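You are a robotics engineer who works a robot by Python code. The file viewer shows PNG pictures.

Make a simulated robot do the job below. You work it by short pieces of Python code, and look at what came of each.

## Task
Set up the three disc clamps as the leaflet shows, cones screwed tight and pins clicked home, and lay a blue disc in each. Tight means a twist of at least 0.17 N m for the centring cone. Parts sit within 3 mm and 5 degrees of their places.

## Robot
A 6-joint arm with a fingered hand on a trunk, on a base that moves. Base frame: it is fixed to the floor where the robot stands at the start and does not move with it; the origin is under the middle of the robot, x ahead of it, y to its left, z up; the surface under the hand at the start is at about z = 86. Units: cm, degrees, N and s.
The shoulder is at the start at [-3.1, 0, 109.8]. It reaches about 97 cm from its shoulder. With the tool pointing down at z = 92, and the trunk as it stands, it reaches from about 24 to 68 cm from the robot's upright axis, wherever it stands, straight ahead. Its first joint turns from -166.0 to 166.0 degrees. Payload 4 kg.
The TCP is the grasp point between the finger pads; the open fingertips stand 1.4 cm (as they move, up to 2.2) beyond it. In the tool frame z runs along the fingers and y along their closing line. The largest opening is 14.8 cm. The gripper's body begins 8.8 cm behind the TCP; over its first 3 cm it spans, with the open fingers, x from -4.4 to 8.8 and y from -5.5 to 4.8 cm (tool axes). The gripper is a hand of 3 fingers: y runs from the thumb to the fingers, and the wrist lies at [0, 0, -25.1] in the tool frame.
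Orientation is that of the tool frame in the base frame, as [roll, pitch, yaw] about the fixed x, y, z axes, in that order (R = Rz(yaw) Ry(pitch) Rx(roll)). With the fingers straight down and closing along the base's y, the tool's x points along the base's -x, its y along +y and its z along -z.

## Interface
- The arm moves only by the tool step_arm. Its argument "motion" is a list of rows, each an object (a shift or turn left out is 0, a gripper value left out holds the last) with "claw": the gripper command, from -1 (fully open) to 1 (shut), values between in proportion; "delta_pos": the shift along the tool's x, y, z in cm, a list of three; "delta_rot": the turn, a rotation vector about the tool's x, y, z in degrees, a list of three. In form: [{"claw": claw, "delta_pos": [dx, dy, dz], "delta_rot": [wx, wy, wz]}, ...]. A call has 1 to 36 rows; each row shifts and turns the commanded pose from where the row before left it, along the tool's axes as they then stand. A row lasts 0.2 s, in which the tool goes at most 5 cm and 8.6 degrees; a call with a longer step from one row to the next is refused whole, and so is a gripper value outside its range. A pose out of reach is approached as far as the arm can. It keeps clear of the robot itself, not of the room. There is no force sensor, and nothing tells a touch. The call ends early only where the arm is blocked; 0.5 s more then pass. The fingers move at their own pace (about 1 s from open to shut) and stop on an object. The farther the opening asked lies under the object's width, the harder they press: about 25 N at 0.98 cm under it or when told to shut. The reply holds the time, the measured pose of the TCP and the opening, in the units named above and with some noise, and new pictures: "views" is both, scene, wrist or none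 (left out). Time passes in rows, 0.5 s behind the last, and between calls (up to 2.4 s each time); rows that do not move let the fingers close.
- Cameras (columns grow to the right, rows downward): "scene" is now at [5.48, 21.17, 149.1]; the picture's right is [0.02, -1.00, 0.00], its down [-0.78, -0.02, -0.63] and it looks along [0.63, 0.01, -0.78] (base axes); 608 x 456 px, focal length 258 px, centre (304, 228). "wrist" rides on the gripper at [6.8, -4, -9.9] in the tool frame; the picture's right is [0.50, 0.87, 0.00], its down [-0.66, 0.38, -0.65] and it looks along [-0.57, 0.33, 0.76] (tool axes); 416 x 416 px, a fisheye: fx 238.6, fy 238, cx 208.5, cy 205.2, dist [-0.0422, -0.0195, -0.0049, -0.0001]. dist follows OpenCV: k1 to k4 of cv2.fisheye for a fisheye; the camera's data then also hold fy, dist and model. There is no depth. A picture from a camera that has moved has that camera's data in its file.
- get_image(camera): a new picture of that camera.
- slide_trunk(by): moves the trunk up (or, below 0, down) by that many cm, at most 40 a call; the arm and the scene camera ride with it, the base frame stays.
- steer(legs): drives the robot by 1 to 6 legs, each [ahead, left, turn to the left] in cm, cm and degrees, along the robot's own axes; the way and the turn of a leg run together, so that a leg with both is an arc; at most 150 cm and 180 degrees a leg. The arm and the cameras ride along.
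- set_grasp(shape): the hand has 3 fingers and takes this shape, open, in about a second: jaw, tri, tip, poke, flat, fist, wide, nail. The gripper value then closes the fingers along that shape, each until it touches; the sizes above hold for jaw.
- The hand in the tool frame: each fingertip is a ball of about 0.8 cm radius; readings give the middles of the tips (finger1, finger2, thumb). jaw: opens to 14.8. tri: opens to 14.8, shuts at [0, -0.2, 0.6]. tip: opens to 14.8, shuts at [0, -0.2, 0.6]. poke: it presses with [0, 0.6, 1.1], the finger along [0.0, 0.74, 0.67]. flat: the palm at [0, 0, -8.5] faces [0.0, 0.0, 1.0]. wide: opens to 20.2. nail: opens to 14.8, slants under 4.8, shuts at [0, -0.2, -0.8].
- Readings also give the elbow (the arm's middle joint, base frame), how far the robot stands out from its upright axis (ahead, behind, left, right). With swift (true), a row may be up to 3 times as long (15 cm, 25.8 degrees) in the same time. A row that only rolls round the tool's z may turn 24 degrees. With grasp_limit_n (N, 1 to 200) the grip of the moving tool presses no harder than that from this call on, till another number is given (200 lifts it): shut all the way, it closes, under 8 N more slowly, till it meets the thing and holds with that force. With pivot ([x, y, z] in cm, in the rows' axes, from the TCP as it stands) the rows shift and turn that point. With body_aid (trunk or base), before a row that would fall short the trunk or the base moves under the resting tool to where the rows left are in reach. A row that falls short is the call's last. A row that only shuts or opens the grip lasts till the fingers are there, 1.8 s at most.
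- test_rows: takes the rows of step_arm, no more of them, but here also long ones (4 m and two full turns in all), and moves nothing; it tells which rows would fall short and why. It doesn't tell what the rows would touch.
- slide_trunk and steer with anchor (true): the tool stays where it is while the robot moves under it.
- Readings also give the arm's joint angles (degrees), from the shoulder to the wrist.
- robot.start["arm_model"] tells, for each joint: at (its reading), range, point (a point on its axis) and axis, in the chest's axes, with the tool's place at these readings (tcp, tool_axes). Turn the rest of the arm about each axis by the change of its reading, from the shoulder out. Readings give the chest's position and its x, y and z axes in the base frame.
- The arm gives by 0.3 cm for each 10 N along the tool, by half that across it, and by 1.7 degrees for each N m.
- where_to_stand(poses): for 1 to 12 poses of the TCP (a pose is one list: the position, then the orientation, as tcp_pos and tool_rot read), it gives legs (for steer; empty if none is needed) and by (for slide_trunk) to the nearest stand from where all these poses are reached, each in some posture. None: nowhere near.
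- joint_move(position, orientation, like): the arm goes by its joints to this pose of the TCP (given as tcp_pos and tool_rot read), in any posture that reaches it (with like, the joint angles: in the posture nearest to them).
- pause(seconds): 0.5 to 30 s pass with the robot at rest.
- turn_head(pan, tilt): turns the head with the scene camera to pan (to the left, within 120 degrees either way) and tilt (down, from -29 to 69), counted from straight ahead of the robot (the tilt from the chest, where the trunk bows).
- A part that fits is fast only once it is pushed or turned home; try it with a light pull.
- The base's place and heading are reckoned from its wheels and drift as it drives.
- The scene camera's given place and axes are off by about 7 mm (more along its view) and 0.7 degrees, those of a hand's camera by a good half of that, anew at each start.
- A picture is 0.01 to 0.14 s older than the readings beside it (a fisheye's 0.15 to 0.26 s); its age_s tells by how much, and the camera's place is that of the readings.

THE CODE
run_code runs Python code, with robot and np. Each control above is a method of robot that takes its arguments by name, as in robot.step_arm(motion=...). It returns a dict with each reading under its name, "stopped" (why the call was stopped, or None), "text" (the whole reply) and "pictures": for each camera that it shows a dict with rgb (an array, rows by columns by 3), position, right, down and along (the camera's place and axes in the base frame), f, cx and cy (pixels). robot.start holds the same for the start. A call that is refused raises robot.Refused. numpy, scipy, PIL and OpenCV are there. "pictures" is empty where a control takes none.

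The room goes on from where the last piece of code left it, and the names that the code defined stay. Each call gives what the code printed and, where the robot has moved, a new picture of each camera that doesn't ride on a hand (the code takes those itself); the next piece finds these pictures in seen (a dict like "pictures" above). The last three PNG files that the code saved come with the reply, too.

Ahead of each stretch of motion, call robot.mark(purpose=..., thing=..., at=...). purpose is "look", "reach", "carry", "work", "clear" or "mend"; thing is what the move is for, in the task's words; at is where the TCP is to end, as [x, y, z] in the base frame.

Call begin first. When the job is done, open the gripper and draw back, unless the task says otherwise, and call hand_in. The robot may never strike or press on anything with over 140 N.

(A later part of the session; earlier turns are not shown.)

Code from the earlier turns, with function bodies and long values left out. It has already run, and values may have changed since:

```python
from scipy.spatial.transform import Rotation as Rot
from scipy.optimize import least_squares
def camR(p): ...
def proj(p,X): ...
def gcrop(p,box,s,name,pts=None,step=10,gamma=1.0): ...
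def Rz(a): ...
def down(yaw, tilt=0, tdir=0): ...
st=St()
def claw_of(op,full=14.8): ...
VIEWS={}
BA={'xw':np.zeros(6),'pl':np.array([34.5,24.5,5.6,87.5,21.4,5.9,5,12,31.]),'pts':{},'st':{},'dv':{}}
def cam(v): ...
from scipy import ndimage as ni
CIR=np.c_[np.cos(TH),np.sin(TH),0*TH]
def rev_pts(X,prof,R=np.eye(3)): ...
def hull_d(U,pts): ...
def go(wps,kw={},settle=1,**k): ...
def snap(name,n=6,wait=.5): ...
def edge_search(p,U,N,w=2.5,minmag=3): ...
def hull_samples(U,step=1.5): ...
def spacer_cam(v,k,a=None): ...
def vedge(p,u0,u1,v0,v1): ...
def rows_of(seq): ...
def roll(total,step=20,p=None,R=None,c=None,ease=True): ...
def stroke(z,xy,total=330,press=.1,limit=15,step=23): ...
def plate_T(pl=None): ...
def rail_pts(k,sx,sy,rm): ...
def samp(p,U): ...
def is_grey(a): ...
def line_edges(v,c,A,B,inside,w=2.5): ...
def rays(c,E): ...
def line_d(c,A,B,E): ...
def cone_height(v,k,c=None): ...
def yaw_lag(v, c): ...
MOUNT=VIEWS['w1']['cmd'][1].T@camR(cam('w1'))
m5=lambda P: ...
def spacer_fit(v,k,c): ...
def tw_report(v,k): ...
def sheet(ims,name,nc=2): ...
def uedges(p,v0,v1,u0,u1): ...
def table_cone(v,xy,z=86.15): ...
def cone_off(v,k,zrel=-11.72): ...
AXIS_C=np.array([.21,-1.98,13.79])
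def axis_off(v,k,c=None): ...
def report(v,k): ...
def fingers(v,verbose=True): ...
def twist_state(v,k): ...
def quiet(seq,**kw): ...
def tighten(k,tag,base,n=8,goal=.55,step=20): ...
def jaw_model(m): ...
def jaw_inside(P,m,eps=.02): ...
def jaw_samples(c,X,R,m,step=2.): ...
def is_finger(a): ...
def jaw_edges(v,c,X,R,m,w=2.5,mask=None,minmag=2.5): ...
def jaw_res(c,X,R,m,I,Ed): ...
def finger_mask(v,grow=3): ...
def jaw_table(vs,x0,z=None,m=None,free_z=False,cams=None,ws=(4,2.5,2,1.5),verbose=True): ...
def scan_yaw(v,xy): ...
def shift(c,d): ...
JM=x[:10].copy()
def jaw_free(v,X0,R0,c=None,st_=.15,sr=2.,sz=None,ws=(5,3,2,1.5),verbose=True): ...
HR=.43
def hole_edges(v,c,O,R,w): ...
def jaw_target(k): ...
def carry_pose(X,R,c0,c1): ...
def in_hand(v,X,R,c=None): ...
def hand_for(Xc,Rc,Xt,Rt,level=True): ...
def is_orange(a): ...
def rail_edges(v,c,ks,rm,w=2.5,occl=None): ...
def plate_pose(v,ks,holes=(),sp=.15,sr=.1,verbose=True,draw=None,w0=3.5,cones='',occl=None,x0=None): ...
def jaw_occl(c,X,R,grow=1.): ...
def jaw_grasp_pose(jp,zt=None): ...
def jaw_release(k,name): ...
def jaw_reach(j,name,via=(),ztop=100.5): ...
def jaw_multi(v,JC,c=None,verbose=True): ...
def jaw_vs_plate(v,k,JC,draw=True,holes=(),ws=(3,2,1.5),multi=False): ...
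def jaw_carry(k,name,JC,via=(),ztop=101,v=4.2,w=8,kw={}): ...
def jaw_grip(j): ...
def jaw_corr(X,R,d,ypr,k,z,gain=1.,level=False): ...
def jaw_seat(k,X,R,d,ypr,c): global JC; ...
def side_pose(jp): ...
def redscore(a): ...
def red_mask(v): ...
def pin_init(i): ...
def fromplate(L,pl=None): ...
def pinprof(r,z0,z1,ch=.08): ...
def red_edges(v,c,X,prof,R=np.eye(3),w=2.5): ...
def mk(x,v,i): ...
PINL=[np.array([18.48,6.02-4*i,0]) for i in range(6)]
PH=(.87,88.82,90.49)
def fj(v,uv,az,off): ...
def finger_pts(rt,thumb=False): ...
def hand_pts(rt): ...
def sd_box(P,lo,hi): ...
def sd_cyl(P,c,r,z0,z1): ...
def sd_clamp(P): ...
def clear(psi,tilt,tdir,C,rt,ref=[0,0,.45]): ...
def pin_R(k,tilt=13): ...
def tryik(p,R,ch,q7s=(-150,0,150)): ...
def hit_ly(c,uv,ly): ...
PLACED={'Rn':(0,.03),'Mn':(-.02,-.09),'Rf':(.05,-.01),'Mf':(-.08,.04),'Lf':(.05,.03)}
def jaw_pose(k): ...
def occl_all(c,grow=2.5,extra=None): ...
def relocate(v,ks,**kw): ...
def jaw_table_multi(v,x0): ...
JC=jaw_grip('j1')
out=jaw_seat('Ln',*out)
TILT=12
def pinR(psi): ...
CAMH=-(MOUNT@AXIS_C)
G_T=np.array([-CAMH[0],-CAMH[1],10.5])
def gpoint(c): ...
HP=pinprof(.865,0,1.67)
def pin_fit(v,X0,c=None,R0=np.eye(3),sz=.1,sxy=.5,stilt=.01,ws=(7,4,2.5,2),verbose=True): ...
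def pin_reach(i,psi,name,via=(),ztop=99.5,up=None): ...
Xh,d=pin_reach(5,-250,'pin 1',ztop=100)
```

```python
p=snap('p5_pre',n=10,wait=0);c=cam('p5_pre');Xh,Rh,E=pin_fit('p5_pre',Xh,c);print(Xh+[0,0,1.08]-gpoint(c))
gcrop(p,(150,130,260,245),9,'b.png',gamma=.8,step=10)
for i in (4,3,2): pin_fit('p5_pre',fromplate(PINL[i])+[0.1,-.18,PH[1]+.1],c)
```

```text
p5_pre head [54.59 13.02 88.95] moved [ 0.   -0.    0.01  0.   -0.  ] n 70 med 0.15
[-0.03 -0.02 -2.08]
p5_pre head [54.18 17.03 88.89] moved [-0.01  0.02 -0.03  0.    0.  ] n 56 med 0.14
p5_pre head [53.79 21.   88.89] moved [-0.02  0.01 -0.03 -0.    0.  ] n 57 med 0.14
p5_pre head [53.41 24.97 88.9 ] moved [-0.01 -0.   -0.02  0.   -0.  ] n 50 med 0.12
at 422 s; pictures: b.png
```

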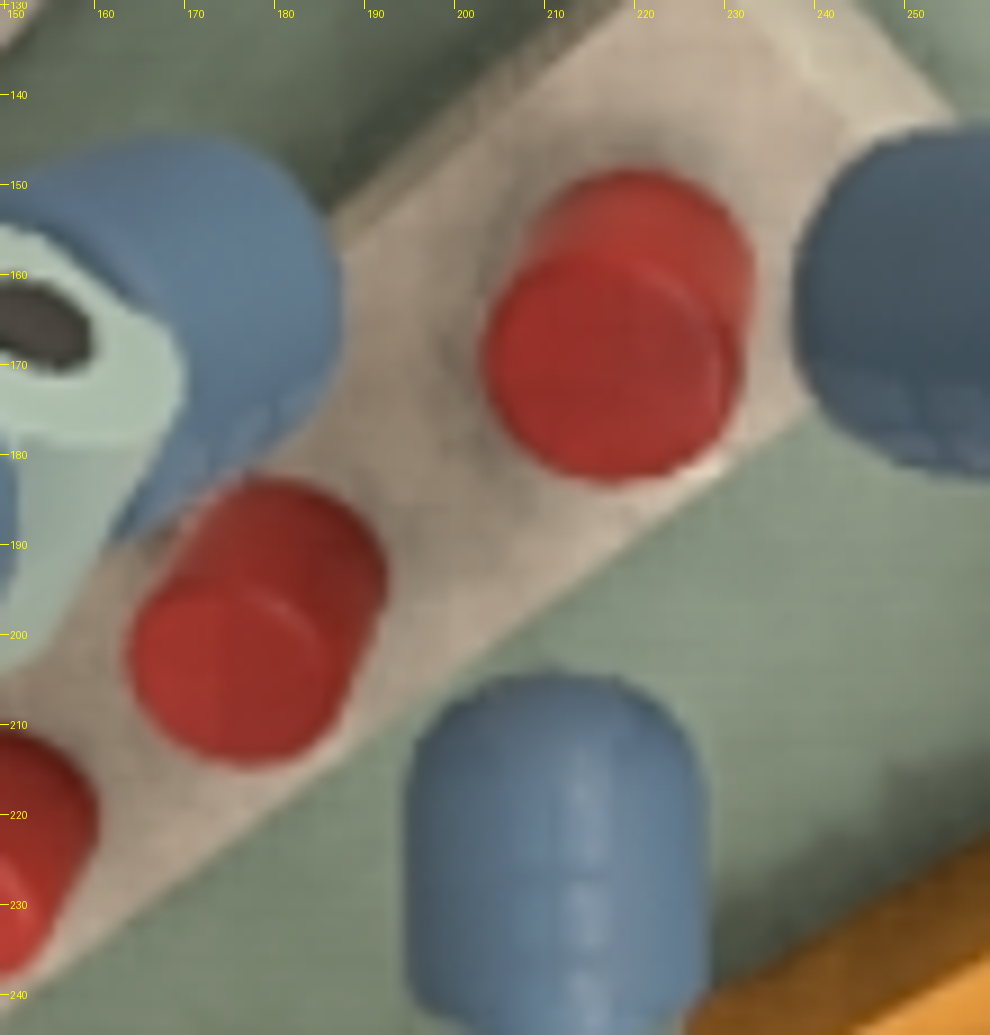

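```python
d=np.array([-.03,-.02,-2.11])
quiet([(st.p+d*f,st.R,claw_of(3.0)) for f in (.45,.85,1)])
p=snap('p5_at',wait=0);c=cam('p5_at');Xh,Rh,E=pin_fit('p5_at',Xh,c,sz=.15);print(Xh+[0,0,1.08]-gpoint(c),st.r['tcp_pos'],st.p,st.r['fingertips'])
gcrop(p,(140,110,290,260),6,'b.png',gamma=.8,step=10,pts=E)
```

```text
p5_at head [54.44 13.08 88.66] moved [-0.15  0.06 -0.3   0.   -0.  ] n 74 med 0.24
[ 0.03  0.   -0.23] [54.36, 13.12, 90.52] [54.33 13.14 90.88] [[1.98, 1.17, 0.53], [-2.0, 1.14, 0.58], [-0.04, -2.33, 0.63]]
at 422 s; pictures: scene, b.png
```

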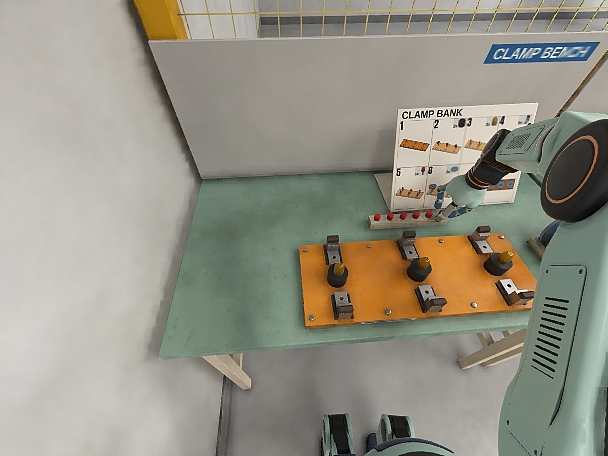

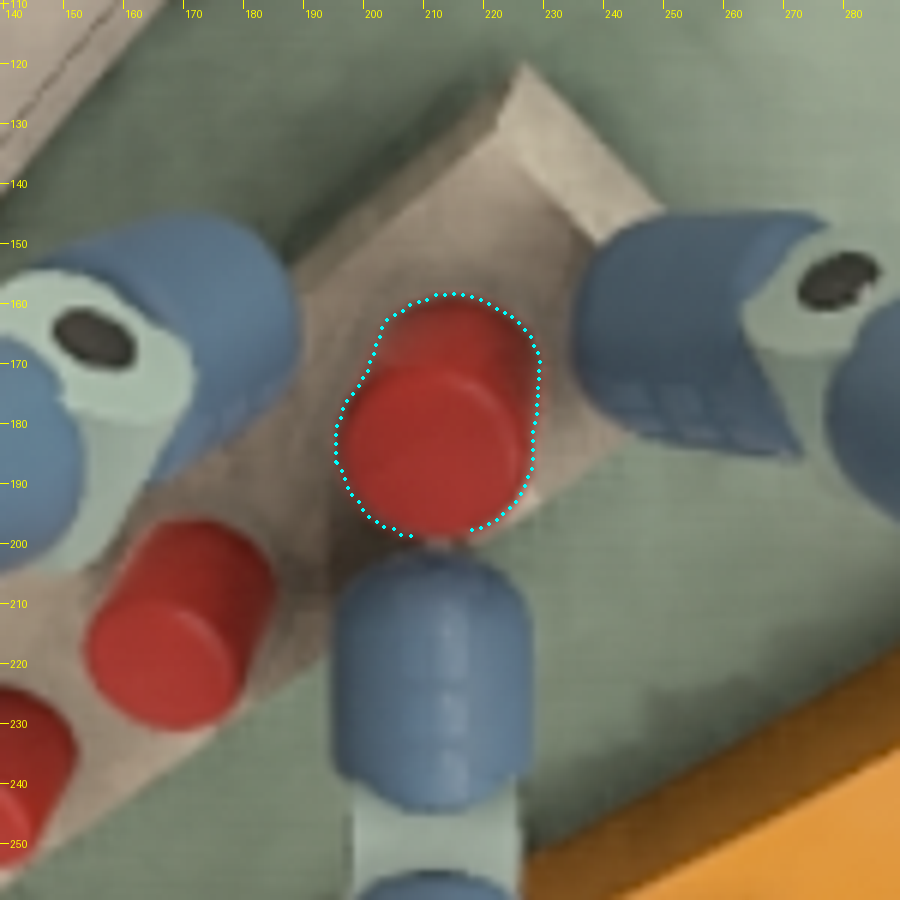

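```python
p=snap('p5_at',wait=0,n=8);c=cam('p5_at');Xh,Rh,E=pin_fit('p5_at',np.array([54.5,13.05,88.85]),c,sz=.15);print(Xh+[0,0,1.08]-gpoint(c),c['position'],cam('p5_pre')['position'])
for i in (4,3,2): pin_fit('p5_at',fromplate(PINL[i])+[0.0,-.15,PH[1]],c,sz=.2)
gcrop(p,(140,110,290,260),6,'b.png',gamma=.8,step=10,pts=E)
```

```text
p5_at head [54.44 13.08 88.66] moved [-0.06  0.03 -0.19  0.   -0.  ] n 74 med 0.22
[ 0.04  0.   -0.22] [ 58.27   7.7  101.06] [ 58.48   7.66 103.21]
p5_at head [54.01 17.13 88.56] moved [-0.08  0.09 -0.26  0.    0.  ] n 70 med 0.19
p5_at head [53.64 21.05 88.6 ] moved [-0.06  0.03 -0.22 -0.    0.  ] n 61 med 0.09
p5_at head [53.27 25.03 88.61] moved [-0.05  0.03 -0.21  0.    0.  ] n 31 med 0.10
at 422 s; pictures: b.png
```

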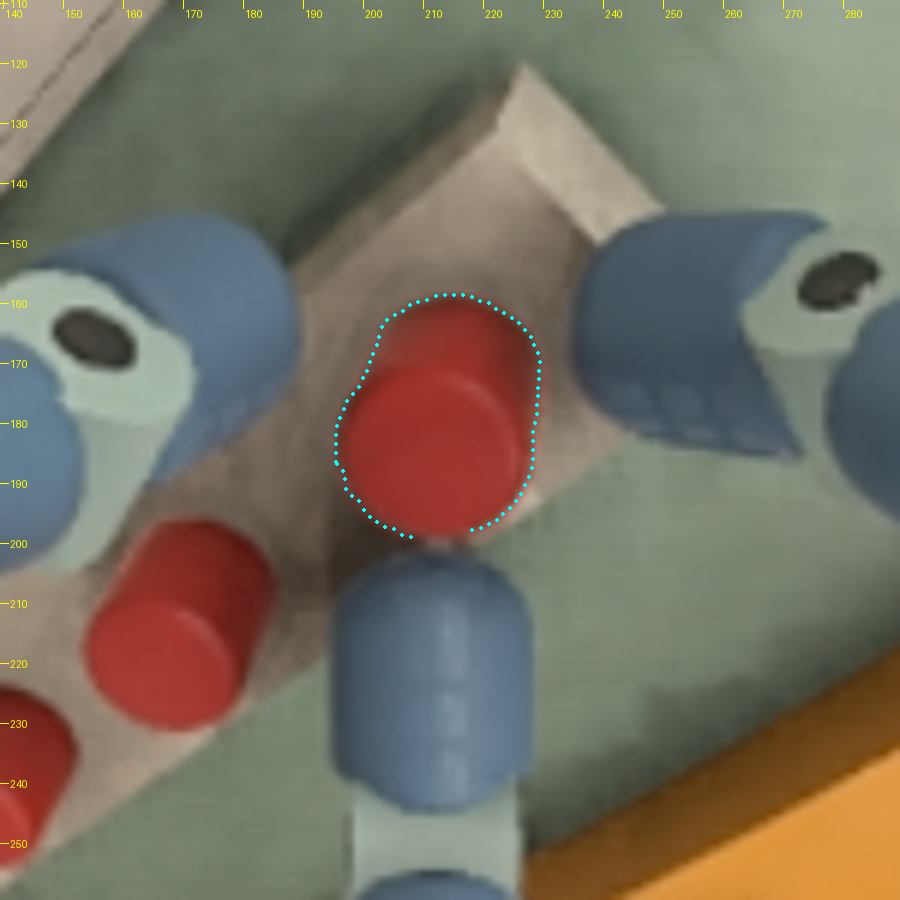

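```python
def row_fit(v,idx,d0=np.zeros(3),c=None,verbose=True):
    c=c or cam(v);x=np.r_[d0,0.]
    Xs=[fromplate(PINL[i])+[0,0,PH[1]] for i in idx]
    for w in (7,4,2.5,2):
        EE=[(X,red_edges(v,c,X+x[:3],HP,w=w)) for X in Xs];EE=[e for e in EE if len(e[1])>10]
        s=least_squares(lambda x:np.concatenate([(hull_d(proj(c,rev_pts(X+x[:3],HP)),E)-x[3])/.8 for X,E in EE]+[x[:3]/[.5,.5,.2],[x[3]/.05]]),x,loss='cauchy',f_scale=1. if w>3 else .6);x=s.x
    if verbose: print(v,'row offset',x,'pins',len(EE),'med %.2f'%(np.median(np.abs(s.fun))*.8))
    return x[:3],np.vstack([e[1] for e in EE])
row_fit('p5_pre',range(6));row_fit('p5_at',range(6))
p=snap('p5_at2');c=cam('p5_at2');o,E=row_fit('p5_at2',range(6));print(fromplate(PINL[5])+[0,0,PH[1]+1.08]+o-gpoint(c),c['position'],st.r['tcp_pos'])
gcrop(p,(60,110,290,290),5,'b.png',gamma=.8,step=10,pts=E)
```

```text
p5_pre row offset [ 0.09 -0.15  0.06  0.  ] pins 5 med 0.16
p5_at row offset [-0.06 -0.09 -0.23 -0.  ] pins 4 med 0.18
p5_at2 row offset [-0.02 -0.07 -0.07 -0.01] pins 4 med 0.18
[ 0.02  0.04 -0.12] [ 58.3    7.72 101.05] [54.39, 13.14, 90.51]
at 423 s; pictures: scene, b.png
```

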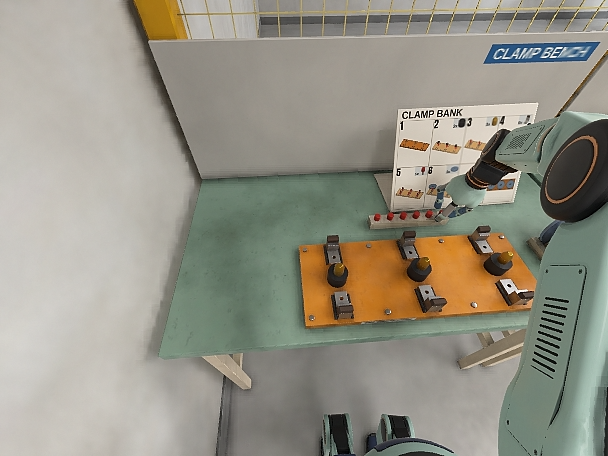

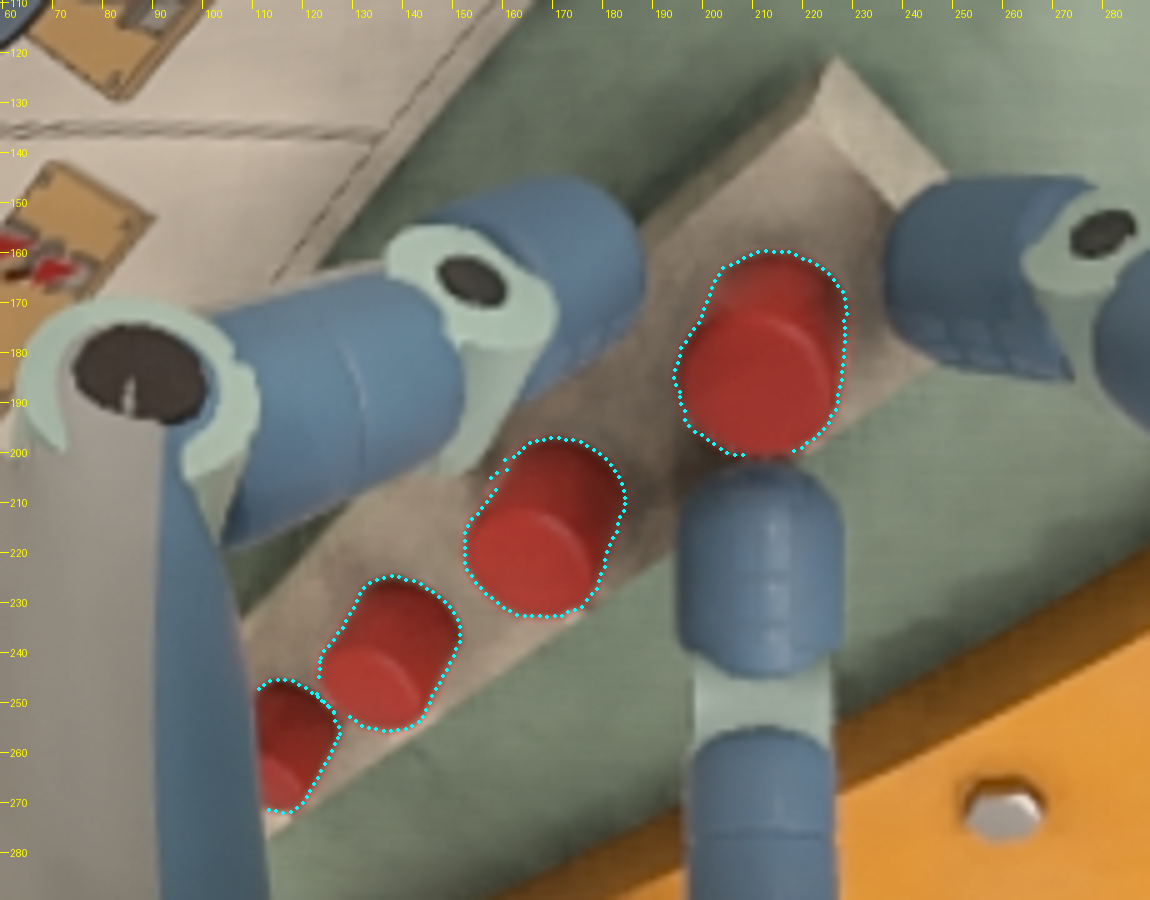

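```python
pp=st.p+[.02,.03,-.13]
quiet([(pp,st.R,claw_of(2.3)),(pp,st.R,claw_of(1.6)),(pp,st.R,claw_of(.95))])
p=snap('p5_grasp');c=cam('p5_grasp');o,E=row_fit('p5_grasp',range(5));X=fromplate(PINL[5])+[0,0,PH[1]]+o
print(X+[0,0,1.08]-gpoint(c),st.r['tcp_pos'],st.r['fingertips'],st.r['opening'])
Xh,Rh,E2=pin_fit('p5_grasp',X,c,sz=.05,stilt=3,ws=(3,2.5,2))
gcrop(p,(140,110,290,260),6,'b.png',gamma=.8,step=10,pts=E2)
```

```text
p5_grasp row offset [ 0.04 -0.06  0.    0.  ] pins 3 med 0.14
[-0.03  0.08  0.03] [54.49, 13.14, 90.33] [[1.16, 0.58, 0.23], [-1.06, 0.7, 0.2], [-0.03, -1.5, 0.33]] 2.54
p5_grasp head [54.58 13.16 88.83] moved [ 0.07  0.01  0.01 -3.26 -0.19] n 21 med 0.11
at 424 s; pictures: scene, b.png
```

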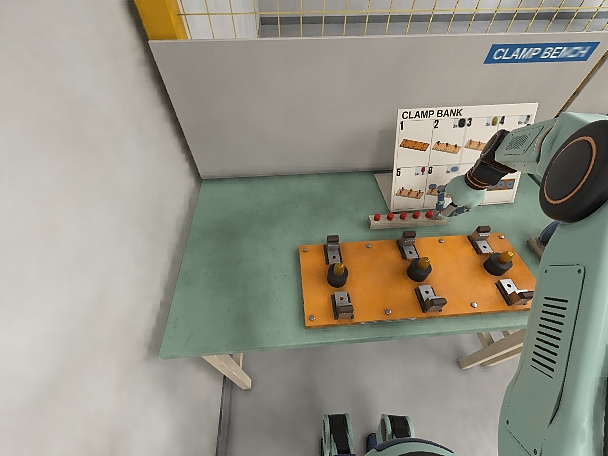

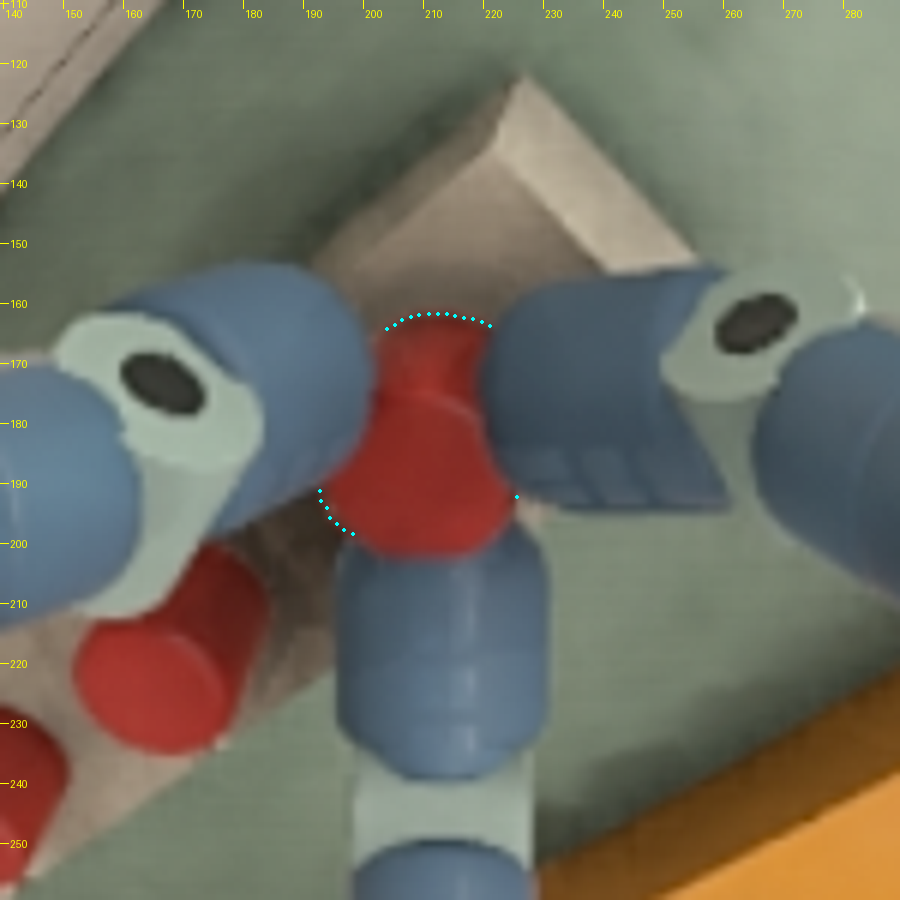

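```python
Xt=jaw_pose('Rn')[0]
robot.mark(purpose='carry',thing='pin 1',at=list(Xt+[0,0,2.8]))
quiet([(st.p+[0,0,z],st.R,st.claw) for z in (.4,1.1,2.1,3.3,4.3,4.8)])
p=snap('p5_lift');c=cam('p5_lift');print(st.r['tcp_pos'],st.r['fingertips'],st.r['opening'])
gcrop(p,(140,100,290,250),7,'b.png',gamma=.8,step=10)
```

```text
[54.41, 13.19, 95.41] [[1.16, 0.58, 0.23], [-1.04, 0.75, 0.22], [-0.03, -1.5, 0.33]] 2.52
at 427 s; pictures: scene, b.png
```

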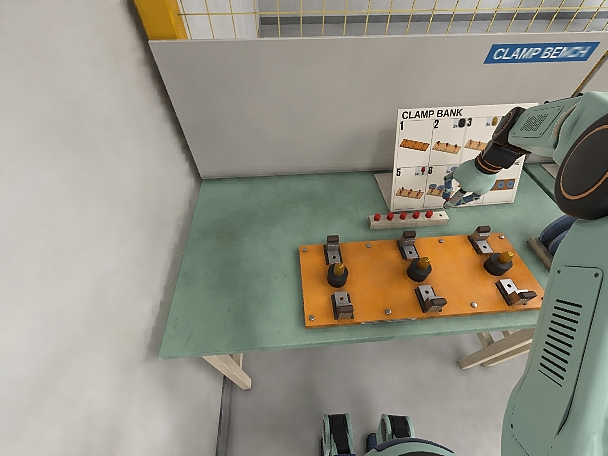

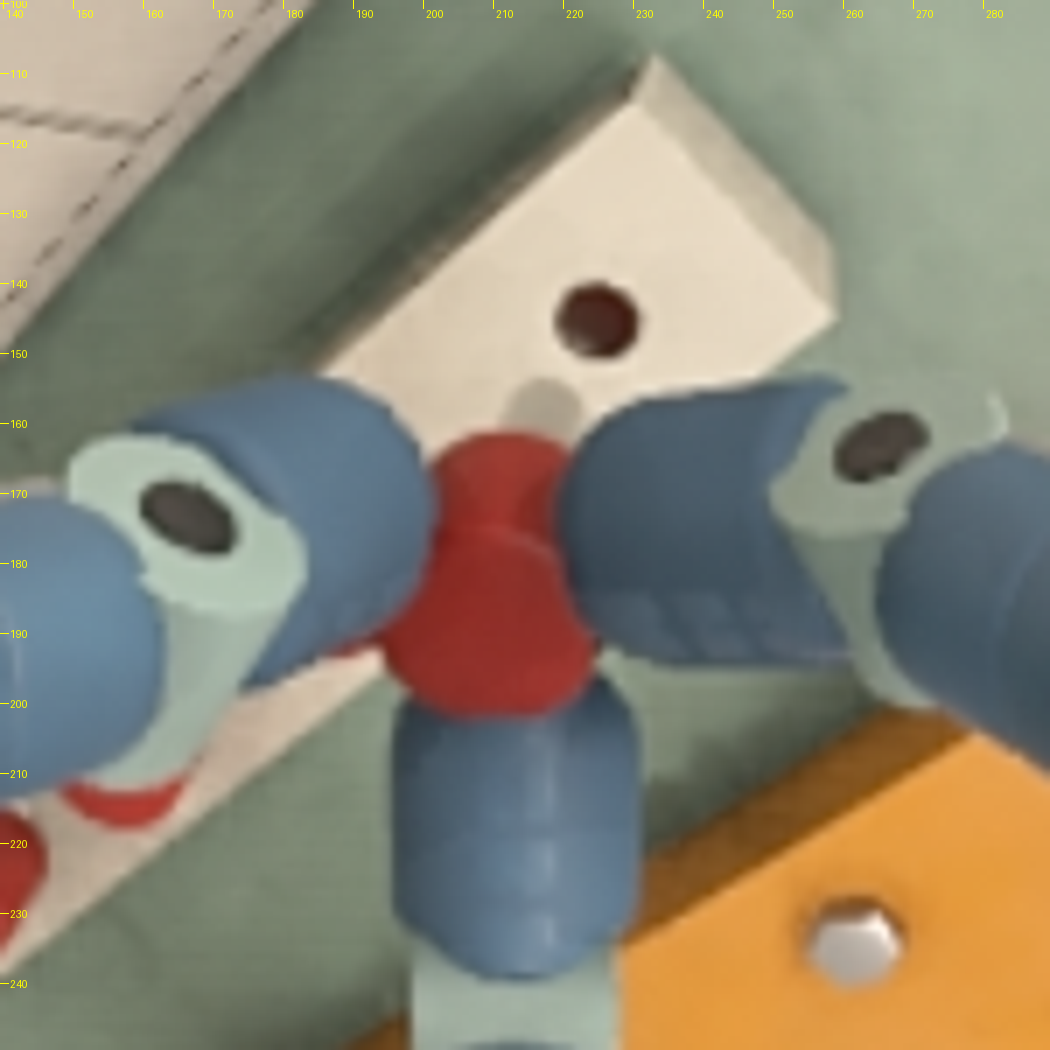

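```python
SH=[.37,2.4]
def pin_pts(X,R,sh=None):
    sh=sh or SH;return rev_pts(X,HP,R),rev_pts(X,[(sh[0],0),(sh[0],-sh[1])],R)
def front_mask(v):
    a=VIEWS[v]['rgb'].astype(float);m=(a[...,2]>1.12*a[...,0]+3)
    m[196:,190:236]=False
    m=ni.binary_opening(m,iterations=2);m=ni.binary_dilation(m,iterations=2)
    return lambda U:~m[np.clip(U[:,1].round().astype(int),0,415),np.clip(U[:,0].round().astype(int),0,415)]
def redness_edges(p,U,N,w):
    a=p['rgb'].astype(float);q=dict(p);q['rgb']=np.repeat((a[...,0]-a[...,1])[...,None],3,-1)
    return edge_search(q,U,N,w,minmag=4)
def held_pin(v,X0,R0,c=None,sh=None,fit_sh=False,sp=.08,stilt=3.,ws=(4,2.5,2,1.5),shaft=True,verbose=True):
    c=c or cam(v);p=VIEWS[v];fm=front_mask(v);sh=list(sh or SH);x=np.r_[np.zeros(5),sh]
    pose=lambda x:(X0+x[:3],Rot.from_rotvec(np.radians([x[3],x[4],0])).as_matrix()@R0)
    top=lambda X,R:X+(CIR*.83+[0,0,1.64])@R.T
    for w in ws:
        X,R=pose(x);H,S=[proj(c,P) for P in pin_pts(X,R,list(x[5:]))]
        P,N=hull_samples(H);m=fm(P)&fm(P+N*1.5);E,ok=redness_edges(p,P[m],N[m],w);EH=E[ok]
        P,N=hull_samples(S);m=fm(P)&(hull_d(H,P)>2.);ES=np.zeros((0,2))
        if shaft and m.sum()>3: E,ok=edge_search(p,P[m],N[m],w,minmag=2);ES=E[ok]
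        def f(x):
            X,R=pose(x);H,S=[proj(c,P) for P in pin_pts(X,R,list(x[5:]))]
            return np.r_[hull_d(H,EH)/.6,hull_d(S,ES)/.6,x[:3]/sp,x[3:5]/stilt,(x[5:]-sh)/([.05,.6] if fit_sh else [.001,.001])]
        s=least_squares(f,x,loss='cauchy',f_scale=1.);x=s.x
    X,R=pose(x)
    if verbose: print(v,'pin',X,'tilt',np.degrees(R[:2,2]),'moved',x,'n',len(EH),len(ES),'med %.2f'%(np.median(np.abs(s.fun))*.6))
    return X,R,np.vstack([EH,ES]),x
c0=cam('p5_grasp');X0=fromplate(PINL[5])+[0,0,PH[1]]+o
Xg,Rg_,E,_=held_pin('p5_grasp',X0,np.eye(3),c0,stilt=1.5,sp=.05,shaft=False)
X1,R1=carry_pose(Xg,Rg_,c0,c)
X1,R1,E,xx=held_pin('p5_lift',X1,R1,c,fit_sh=True,sp=.03,stilt=1.)
H,S=[proj(c,P) for P in pin_pts(X1,R1,list(xx[5:]))]
sheet([gcrop(p,(180,135,245,210),12,None,gamma=.8,step=10,pts=E),gcrop(p,(180,135,245,210),12,None,gamma=.8,step=10,pts=np.vstack([hull_samples(H)[0],hull_samples(S)[0]]))],'b.png')
```

```text
p5_grasp pin [54.59 13.18 88.84] tilt [-0.83  0.29] moved [ 0.07  0.03  0.01 -0.29 -0.83  0.37  2.4 ] n 42 0 med 0.17
p5_lift pin [54.61 13.34 93.72] tilt [-1.95 -0.23] moved [ 0.04 -0.   -0.    0.52 -0.89  0.37  2.23] n 41 14 med 0.16
at 427 s; pictures: b.png
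```

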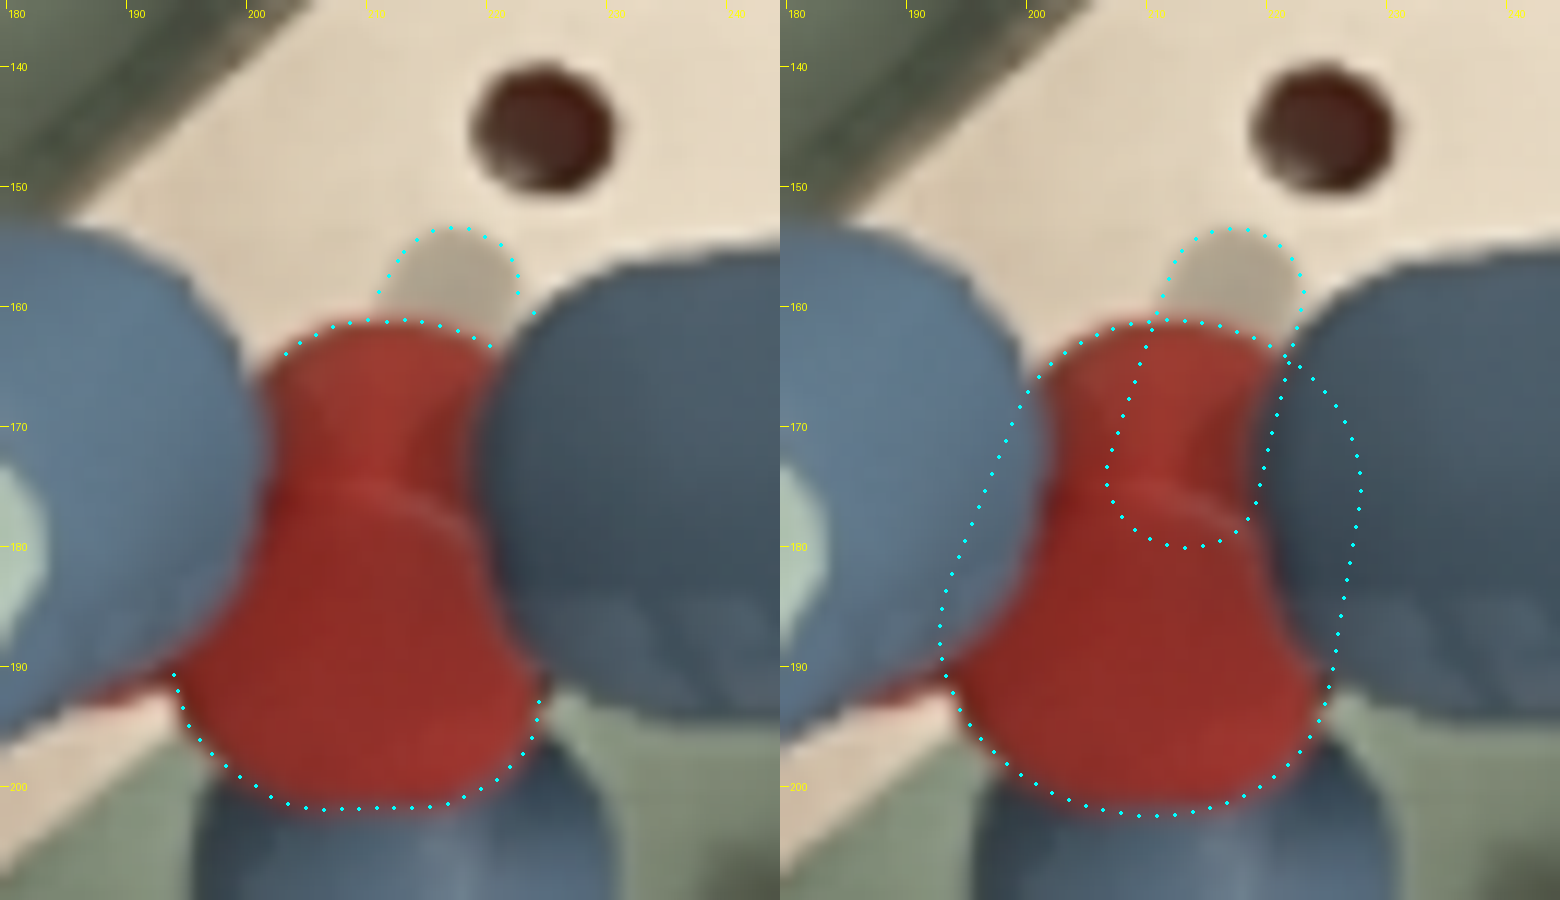

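```python
print(HR)
ol,E=row_fit('p5_lift',range(5))
def hole_fit(v,c,X0,r,w=3,free_r=False,mask=None):
    x=np.r_[0,0,r]
    for ww in (w,2,1.5):
        P,N=hull_samples(proj(c,X0+np.r_[x[:2],0]+CIR*x[2]))
        if mask is not None: m=mask(P);P,N=P[m],N[m]
        E,ok=edge_search(VIEWS[v],P,N,ww);E=E[ok]
        s=least_squares(lambda x:np.r_[hull_d(proj(c,X0+np.r_[x[:2],0]+CIR*x[2]),E)/.4,(x[2]-r)/(.1 if free_r else .003),x[:2]/.5],x,loss='cauchy');x=s.x
    return X0+np.r_[x[:2],0],x[2],E
Xn=fromplate(PINL[5])+[0,0,PH[1]]
Xho,rr,E=hole_fit('p5_lift',c,Xn+ol,.44,free_r=True);print('hole rel nominal',Xho-Xn-ol,rr)
Xb,Rb=carry_pose(X1,R1,c,c0);print('head at grasp rel nominal',Xb-Xn-o,'tip',Xb-Rb[:,2]*2.23-Xn-o, 'cam',c0['position']-Xb)
gcrop(VIEWS['leaf'],(270,250,310,285),25,'b.png',step=5)
gcrop(VIEWS['Mf_rel'],(25,315,65,360),22,'a.png',step=5)
```

```text
0.43
p5_lift row offset [ 0.06  0.03 -0.02 -0.  ] pins 3 med 0.12
hole rel nominal [ 0.03 -0.01  0.  ] 0.46106740838364074
head at grasp rel nominal [0.12 0.03 0.01] tip [ 0.18  0.04 -2.22] cam [ 3.79 -5.48 12.14]
at 427 s; pictures: b.png, a.png
```

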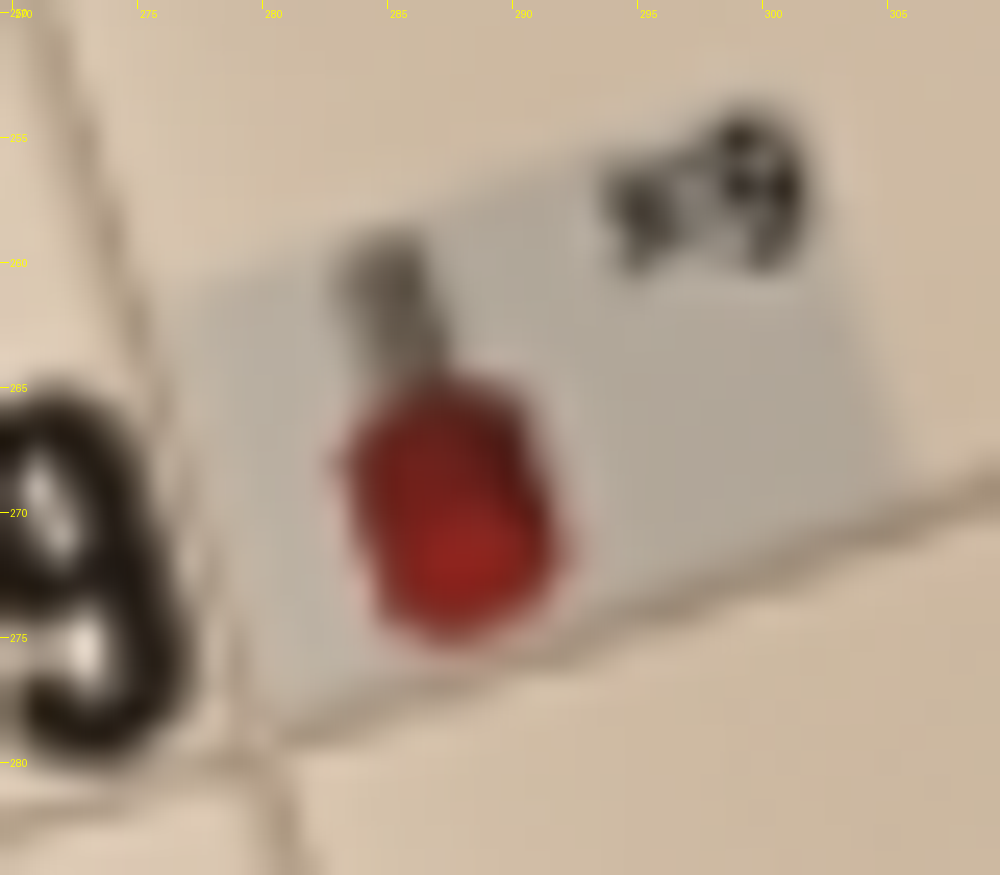

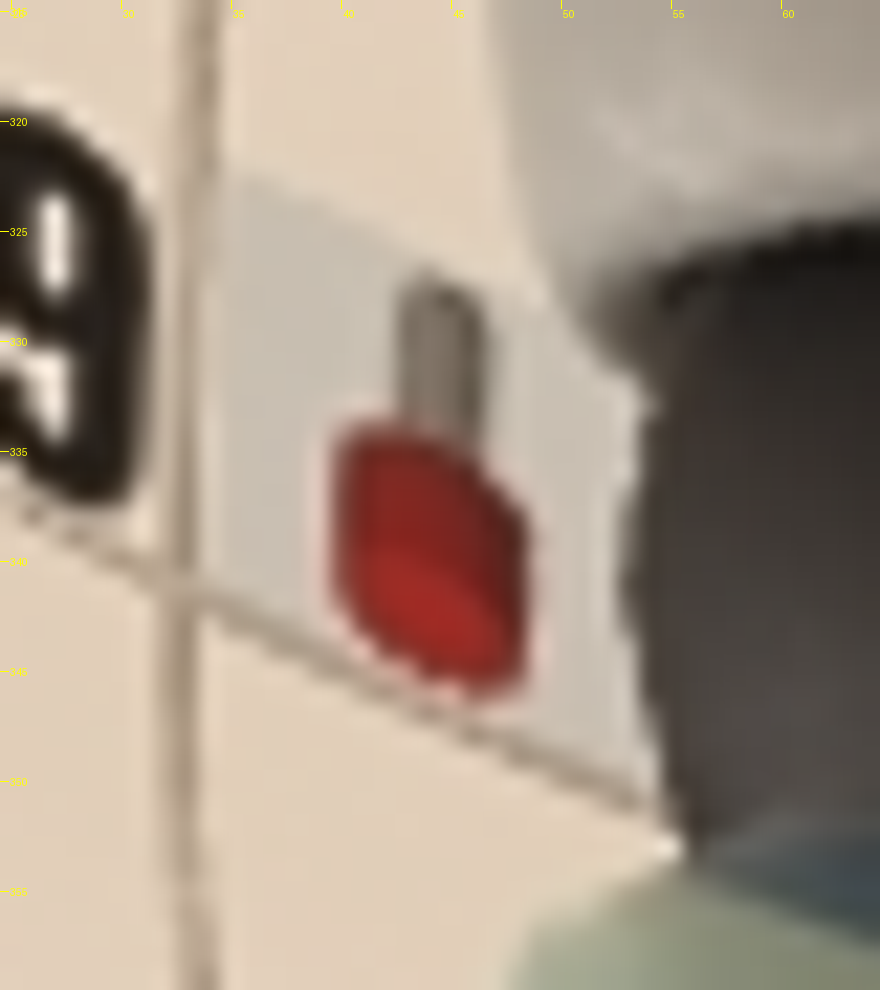

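```python
SH=[.37,2.2]
X1,R1,E,xx=held_pin('p5_lift',X1,R1,c,sp=.03,stilt=1.)
PC_=in_hand('p5_lift',X1,R1,c)
def hole_top(k): return jaw_pose(k)[0]+[0,0,JM[5]]
def pin_carry(k,name,PC_,psi,via=(),ztop=101,h=1.0,cam_t=np.array([6.42,-4.02,-9.65]),first=None):
    R=pinR(psi);tipc=PC_[0]-PC_[1][:,2]*SH[1];pt=hole_top(k)+[0,0,h]-R@(cam_t+MOUNT@tipc)
    robot.mark(purpose='carry',thing=name,at=list(pt-[0,0,h+SH[1]]))
    first=[(np.r_[st.p[:2],ztop],None,None)] if first is None else first
    go(first+list(via)+[(np.r_[pt[:2],ztop],R,None),(pt,R,None)],blend=3.5,v=4.2,w=8,settle=0,vend=.4)
    return snap(k+'_ph')
p=pin_carry('Rn','pin 1',PC_,-264.5)
v='Rn_ph';c=cam(v)
Xp,Rp,E,_=held_pin(v,c['position']+camR(c)@PC_[0],camR(c)@PC_[1],c,sp=.03,stilt=1.)
gcrop(p,(0,0,416,330),3,'a.png',gamma=.8,step=20)
gcrop(p,(160,100,270,215),8,'b.png',gamma=.8,step=10,pts=np.vstack([E,hull_samples(proj(c,hole_top('Rn')+CIR*HR))[0]]))
```

```text
p5_lift pin [54.62 13.34 93.72] tilt [-2.18 -0.04] moved [ 0.   -0.   -0.   -0.19 -0.23  0.37  2.2 ] n 41 14 med 0.14
rows 12 maxerr 0.00 qmin [ 21.07  12.79   0.    71.01  13.1   35.86 112.28] qmax [ 43.2   36.38   0.   114.16  25.84  57.44 132.99] qend [ 42.67  17.94   0.   114.16  25.84  35.86 112.28]
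t 429.5 tcp [30.62, 3.73, 93.92] err [ 0.04 -0.07 -0.31] roterr [ 0.2   0.02 -0.1 ] open 2.52 q [42.9, 18.6, 0.0, 113.8, 26.3, 35.8, 111.7] stopped None
Rn_ph pin [30.94  3.88 92.31] tilt [-1.77  0.48] moved [ 0.   -0.02 -0.   -0.39  0.36  0.37  2.2 ] n 41 15 med 0.24
at 430 s; pictures: scene, a.png, b.png
```

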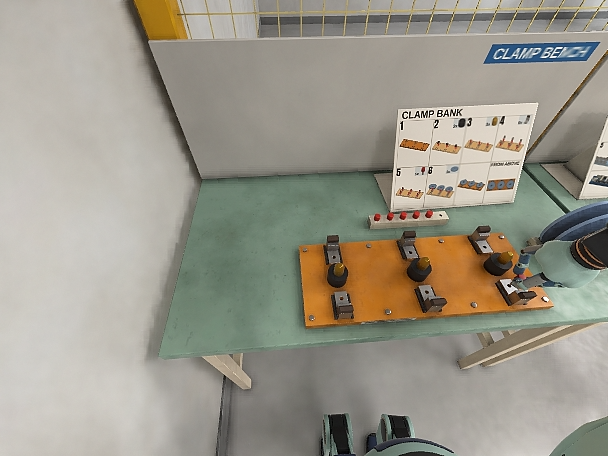

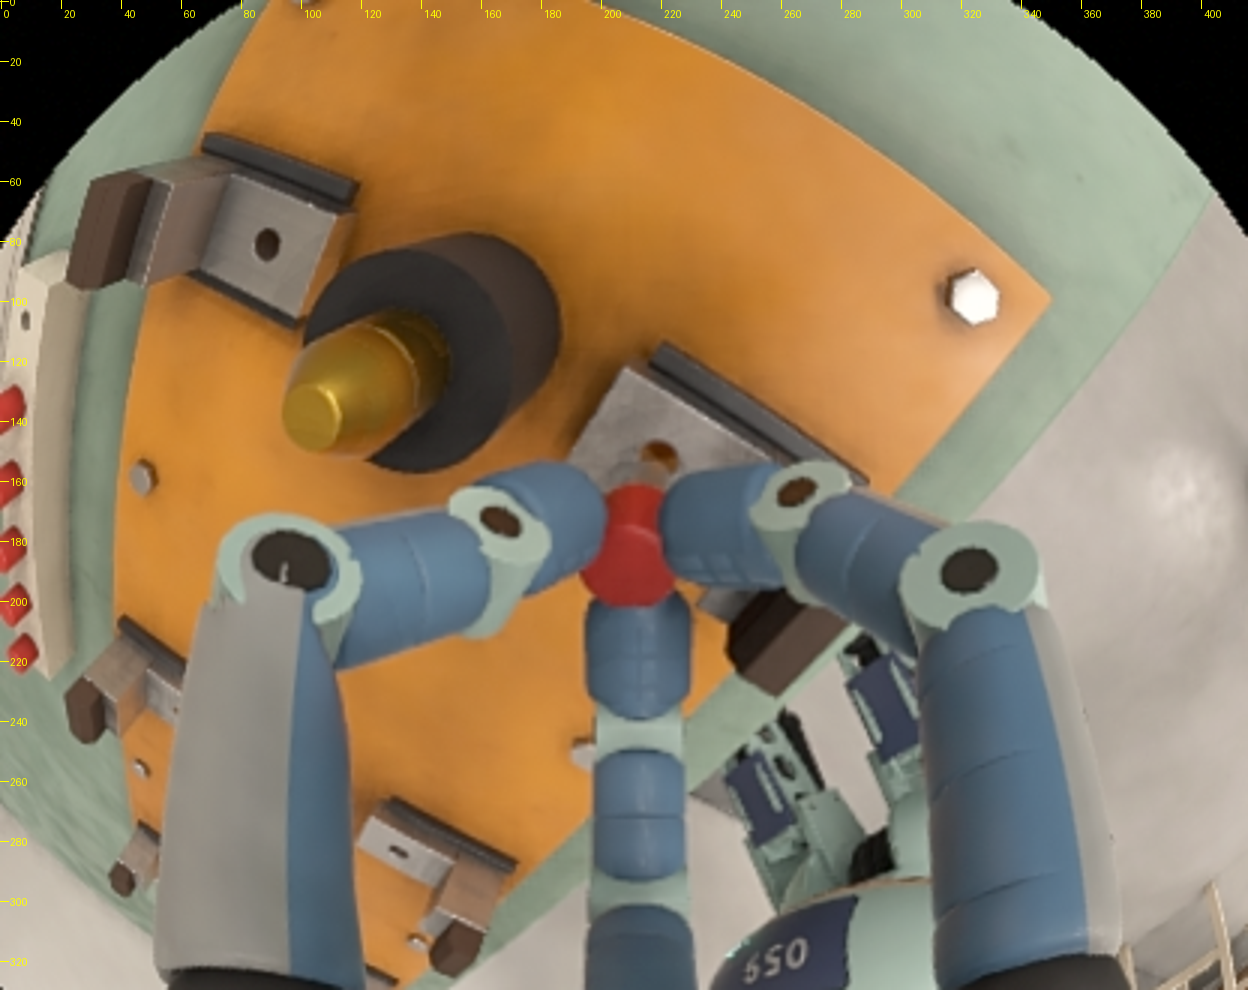

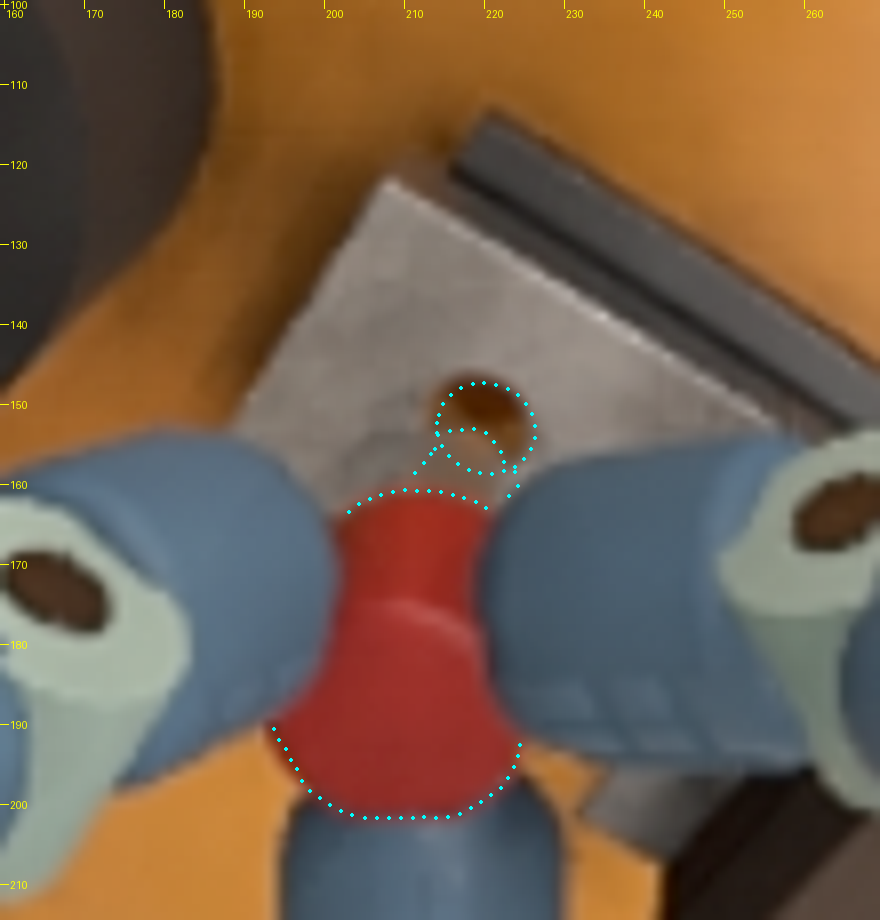

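```python
def pin_vs_hole(v,k,PC_,shaft=False,hole=True,draw=True,sp=.03,stilt=.7):
    c0=cam(v);Xp,Rp,E,_=held_pin(v,c0['position']+camR(c0)@PC_[0],camR(c0)@PC_[1],c0,sp=sp,stilt=stilt,shaft=shaft,verbose=False,ws=(3,2,1.5))
    PCn=in_hand(v,Xp,Rp,c0);mv=_[:5]
    H,S=[proj(c0,P) for P in pin_pts(Xp,Rp)];free=lambda P:(hull_d(H,P)>2)&(hull_d(S,P)>1.5)
    c=plate_pose(v,k[0],sr=.12,sp=.2,draw='a.png' if draw else None,cones=k[0],occl=occl_all(c0,2.5,free) if False else occl_jaws(c0,free))
    Xp,Rp=carry_pose(Xp,Rp,c0,c);a=jaw_target(k)[1];Xh=hole_top(k);EH=np.zeros((0,2))
    if hole:
        Xm,rr,EH=hole_fit(v,c,Xh,HR,w=2.5,mask=lambda P:free(P)&front_mask(v)(P));print('  hole seen off by',Rz(-a)@(Xm-Xh),'n',len(EH))
        if len(EH)>=8: Xh=Xm
    tip=Xp-Rp[:,2]*SH[1];d=tip-Xh
    print('  pin moved in hand',mv,'\n  tip-hole s,t,z',Rz(-a)@d,'head-hole',Rz(-a)@(Xp-Xh),'lean s,t',np.degrees(Rz(-a)@Rp[:,2])[:2],'cam in cmd',VIEWS[v]['cmd'][1].T@(c['position']-VIEWS[v]['cmd'][0]))
    if draw: gcrop(VIEWS[v],(160,100,270,215),8,'b.png',gamma=.8,step=10,pts=np.vstack([E,EH]))
    return dict(d=d,Xp=Xp,Rp=Rp,c=c,PC=PCn,Xh=Xh)
def occl_jaws(c,extra):
    fs=[extra]
    for k in PLACED:
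        X,R=jaw_pose(k)
        if (X-c['position'])@c['along']>2: fs.append(jaw_occl(c,X,R,2.))
    return lambda P:np.all([f(P) for f in fs],0)
m=pin_vs_hole('Rn_ph','Rn',PC_)
```

```text
plate_pose Rn_ph [-0.11  0.03 -0.01  0.04 -0.06  0.1 ] +- [0.04 0.03 0.03] n 96 121 110 med 0.12 []
  hole seen off by [0. 0. 0.] n 16
  pin moved in hand [ 0.01 -0.01 -0.    0.02 -0.13] 
  tip-hole s,t,z [ 0.03 -0.07  0.94] head-hole [ 0.12 -0.08  3.14] lean s,t [ 2.25 -0.31] cam in cmd [ 6.42 -3.95 -9.58]
at 430 s; pictures: a.png, b.png
```

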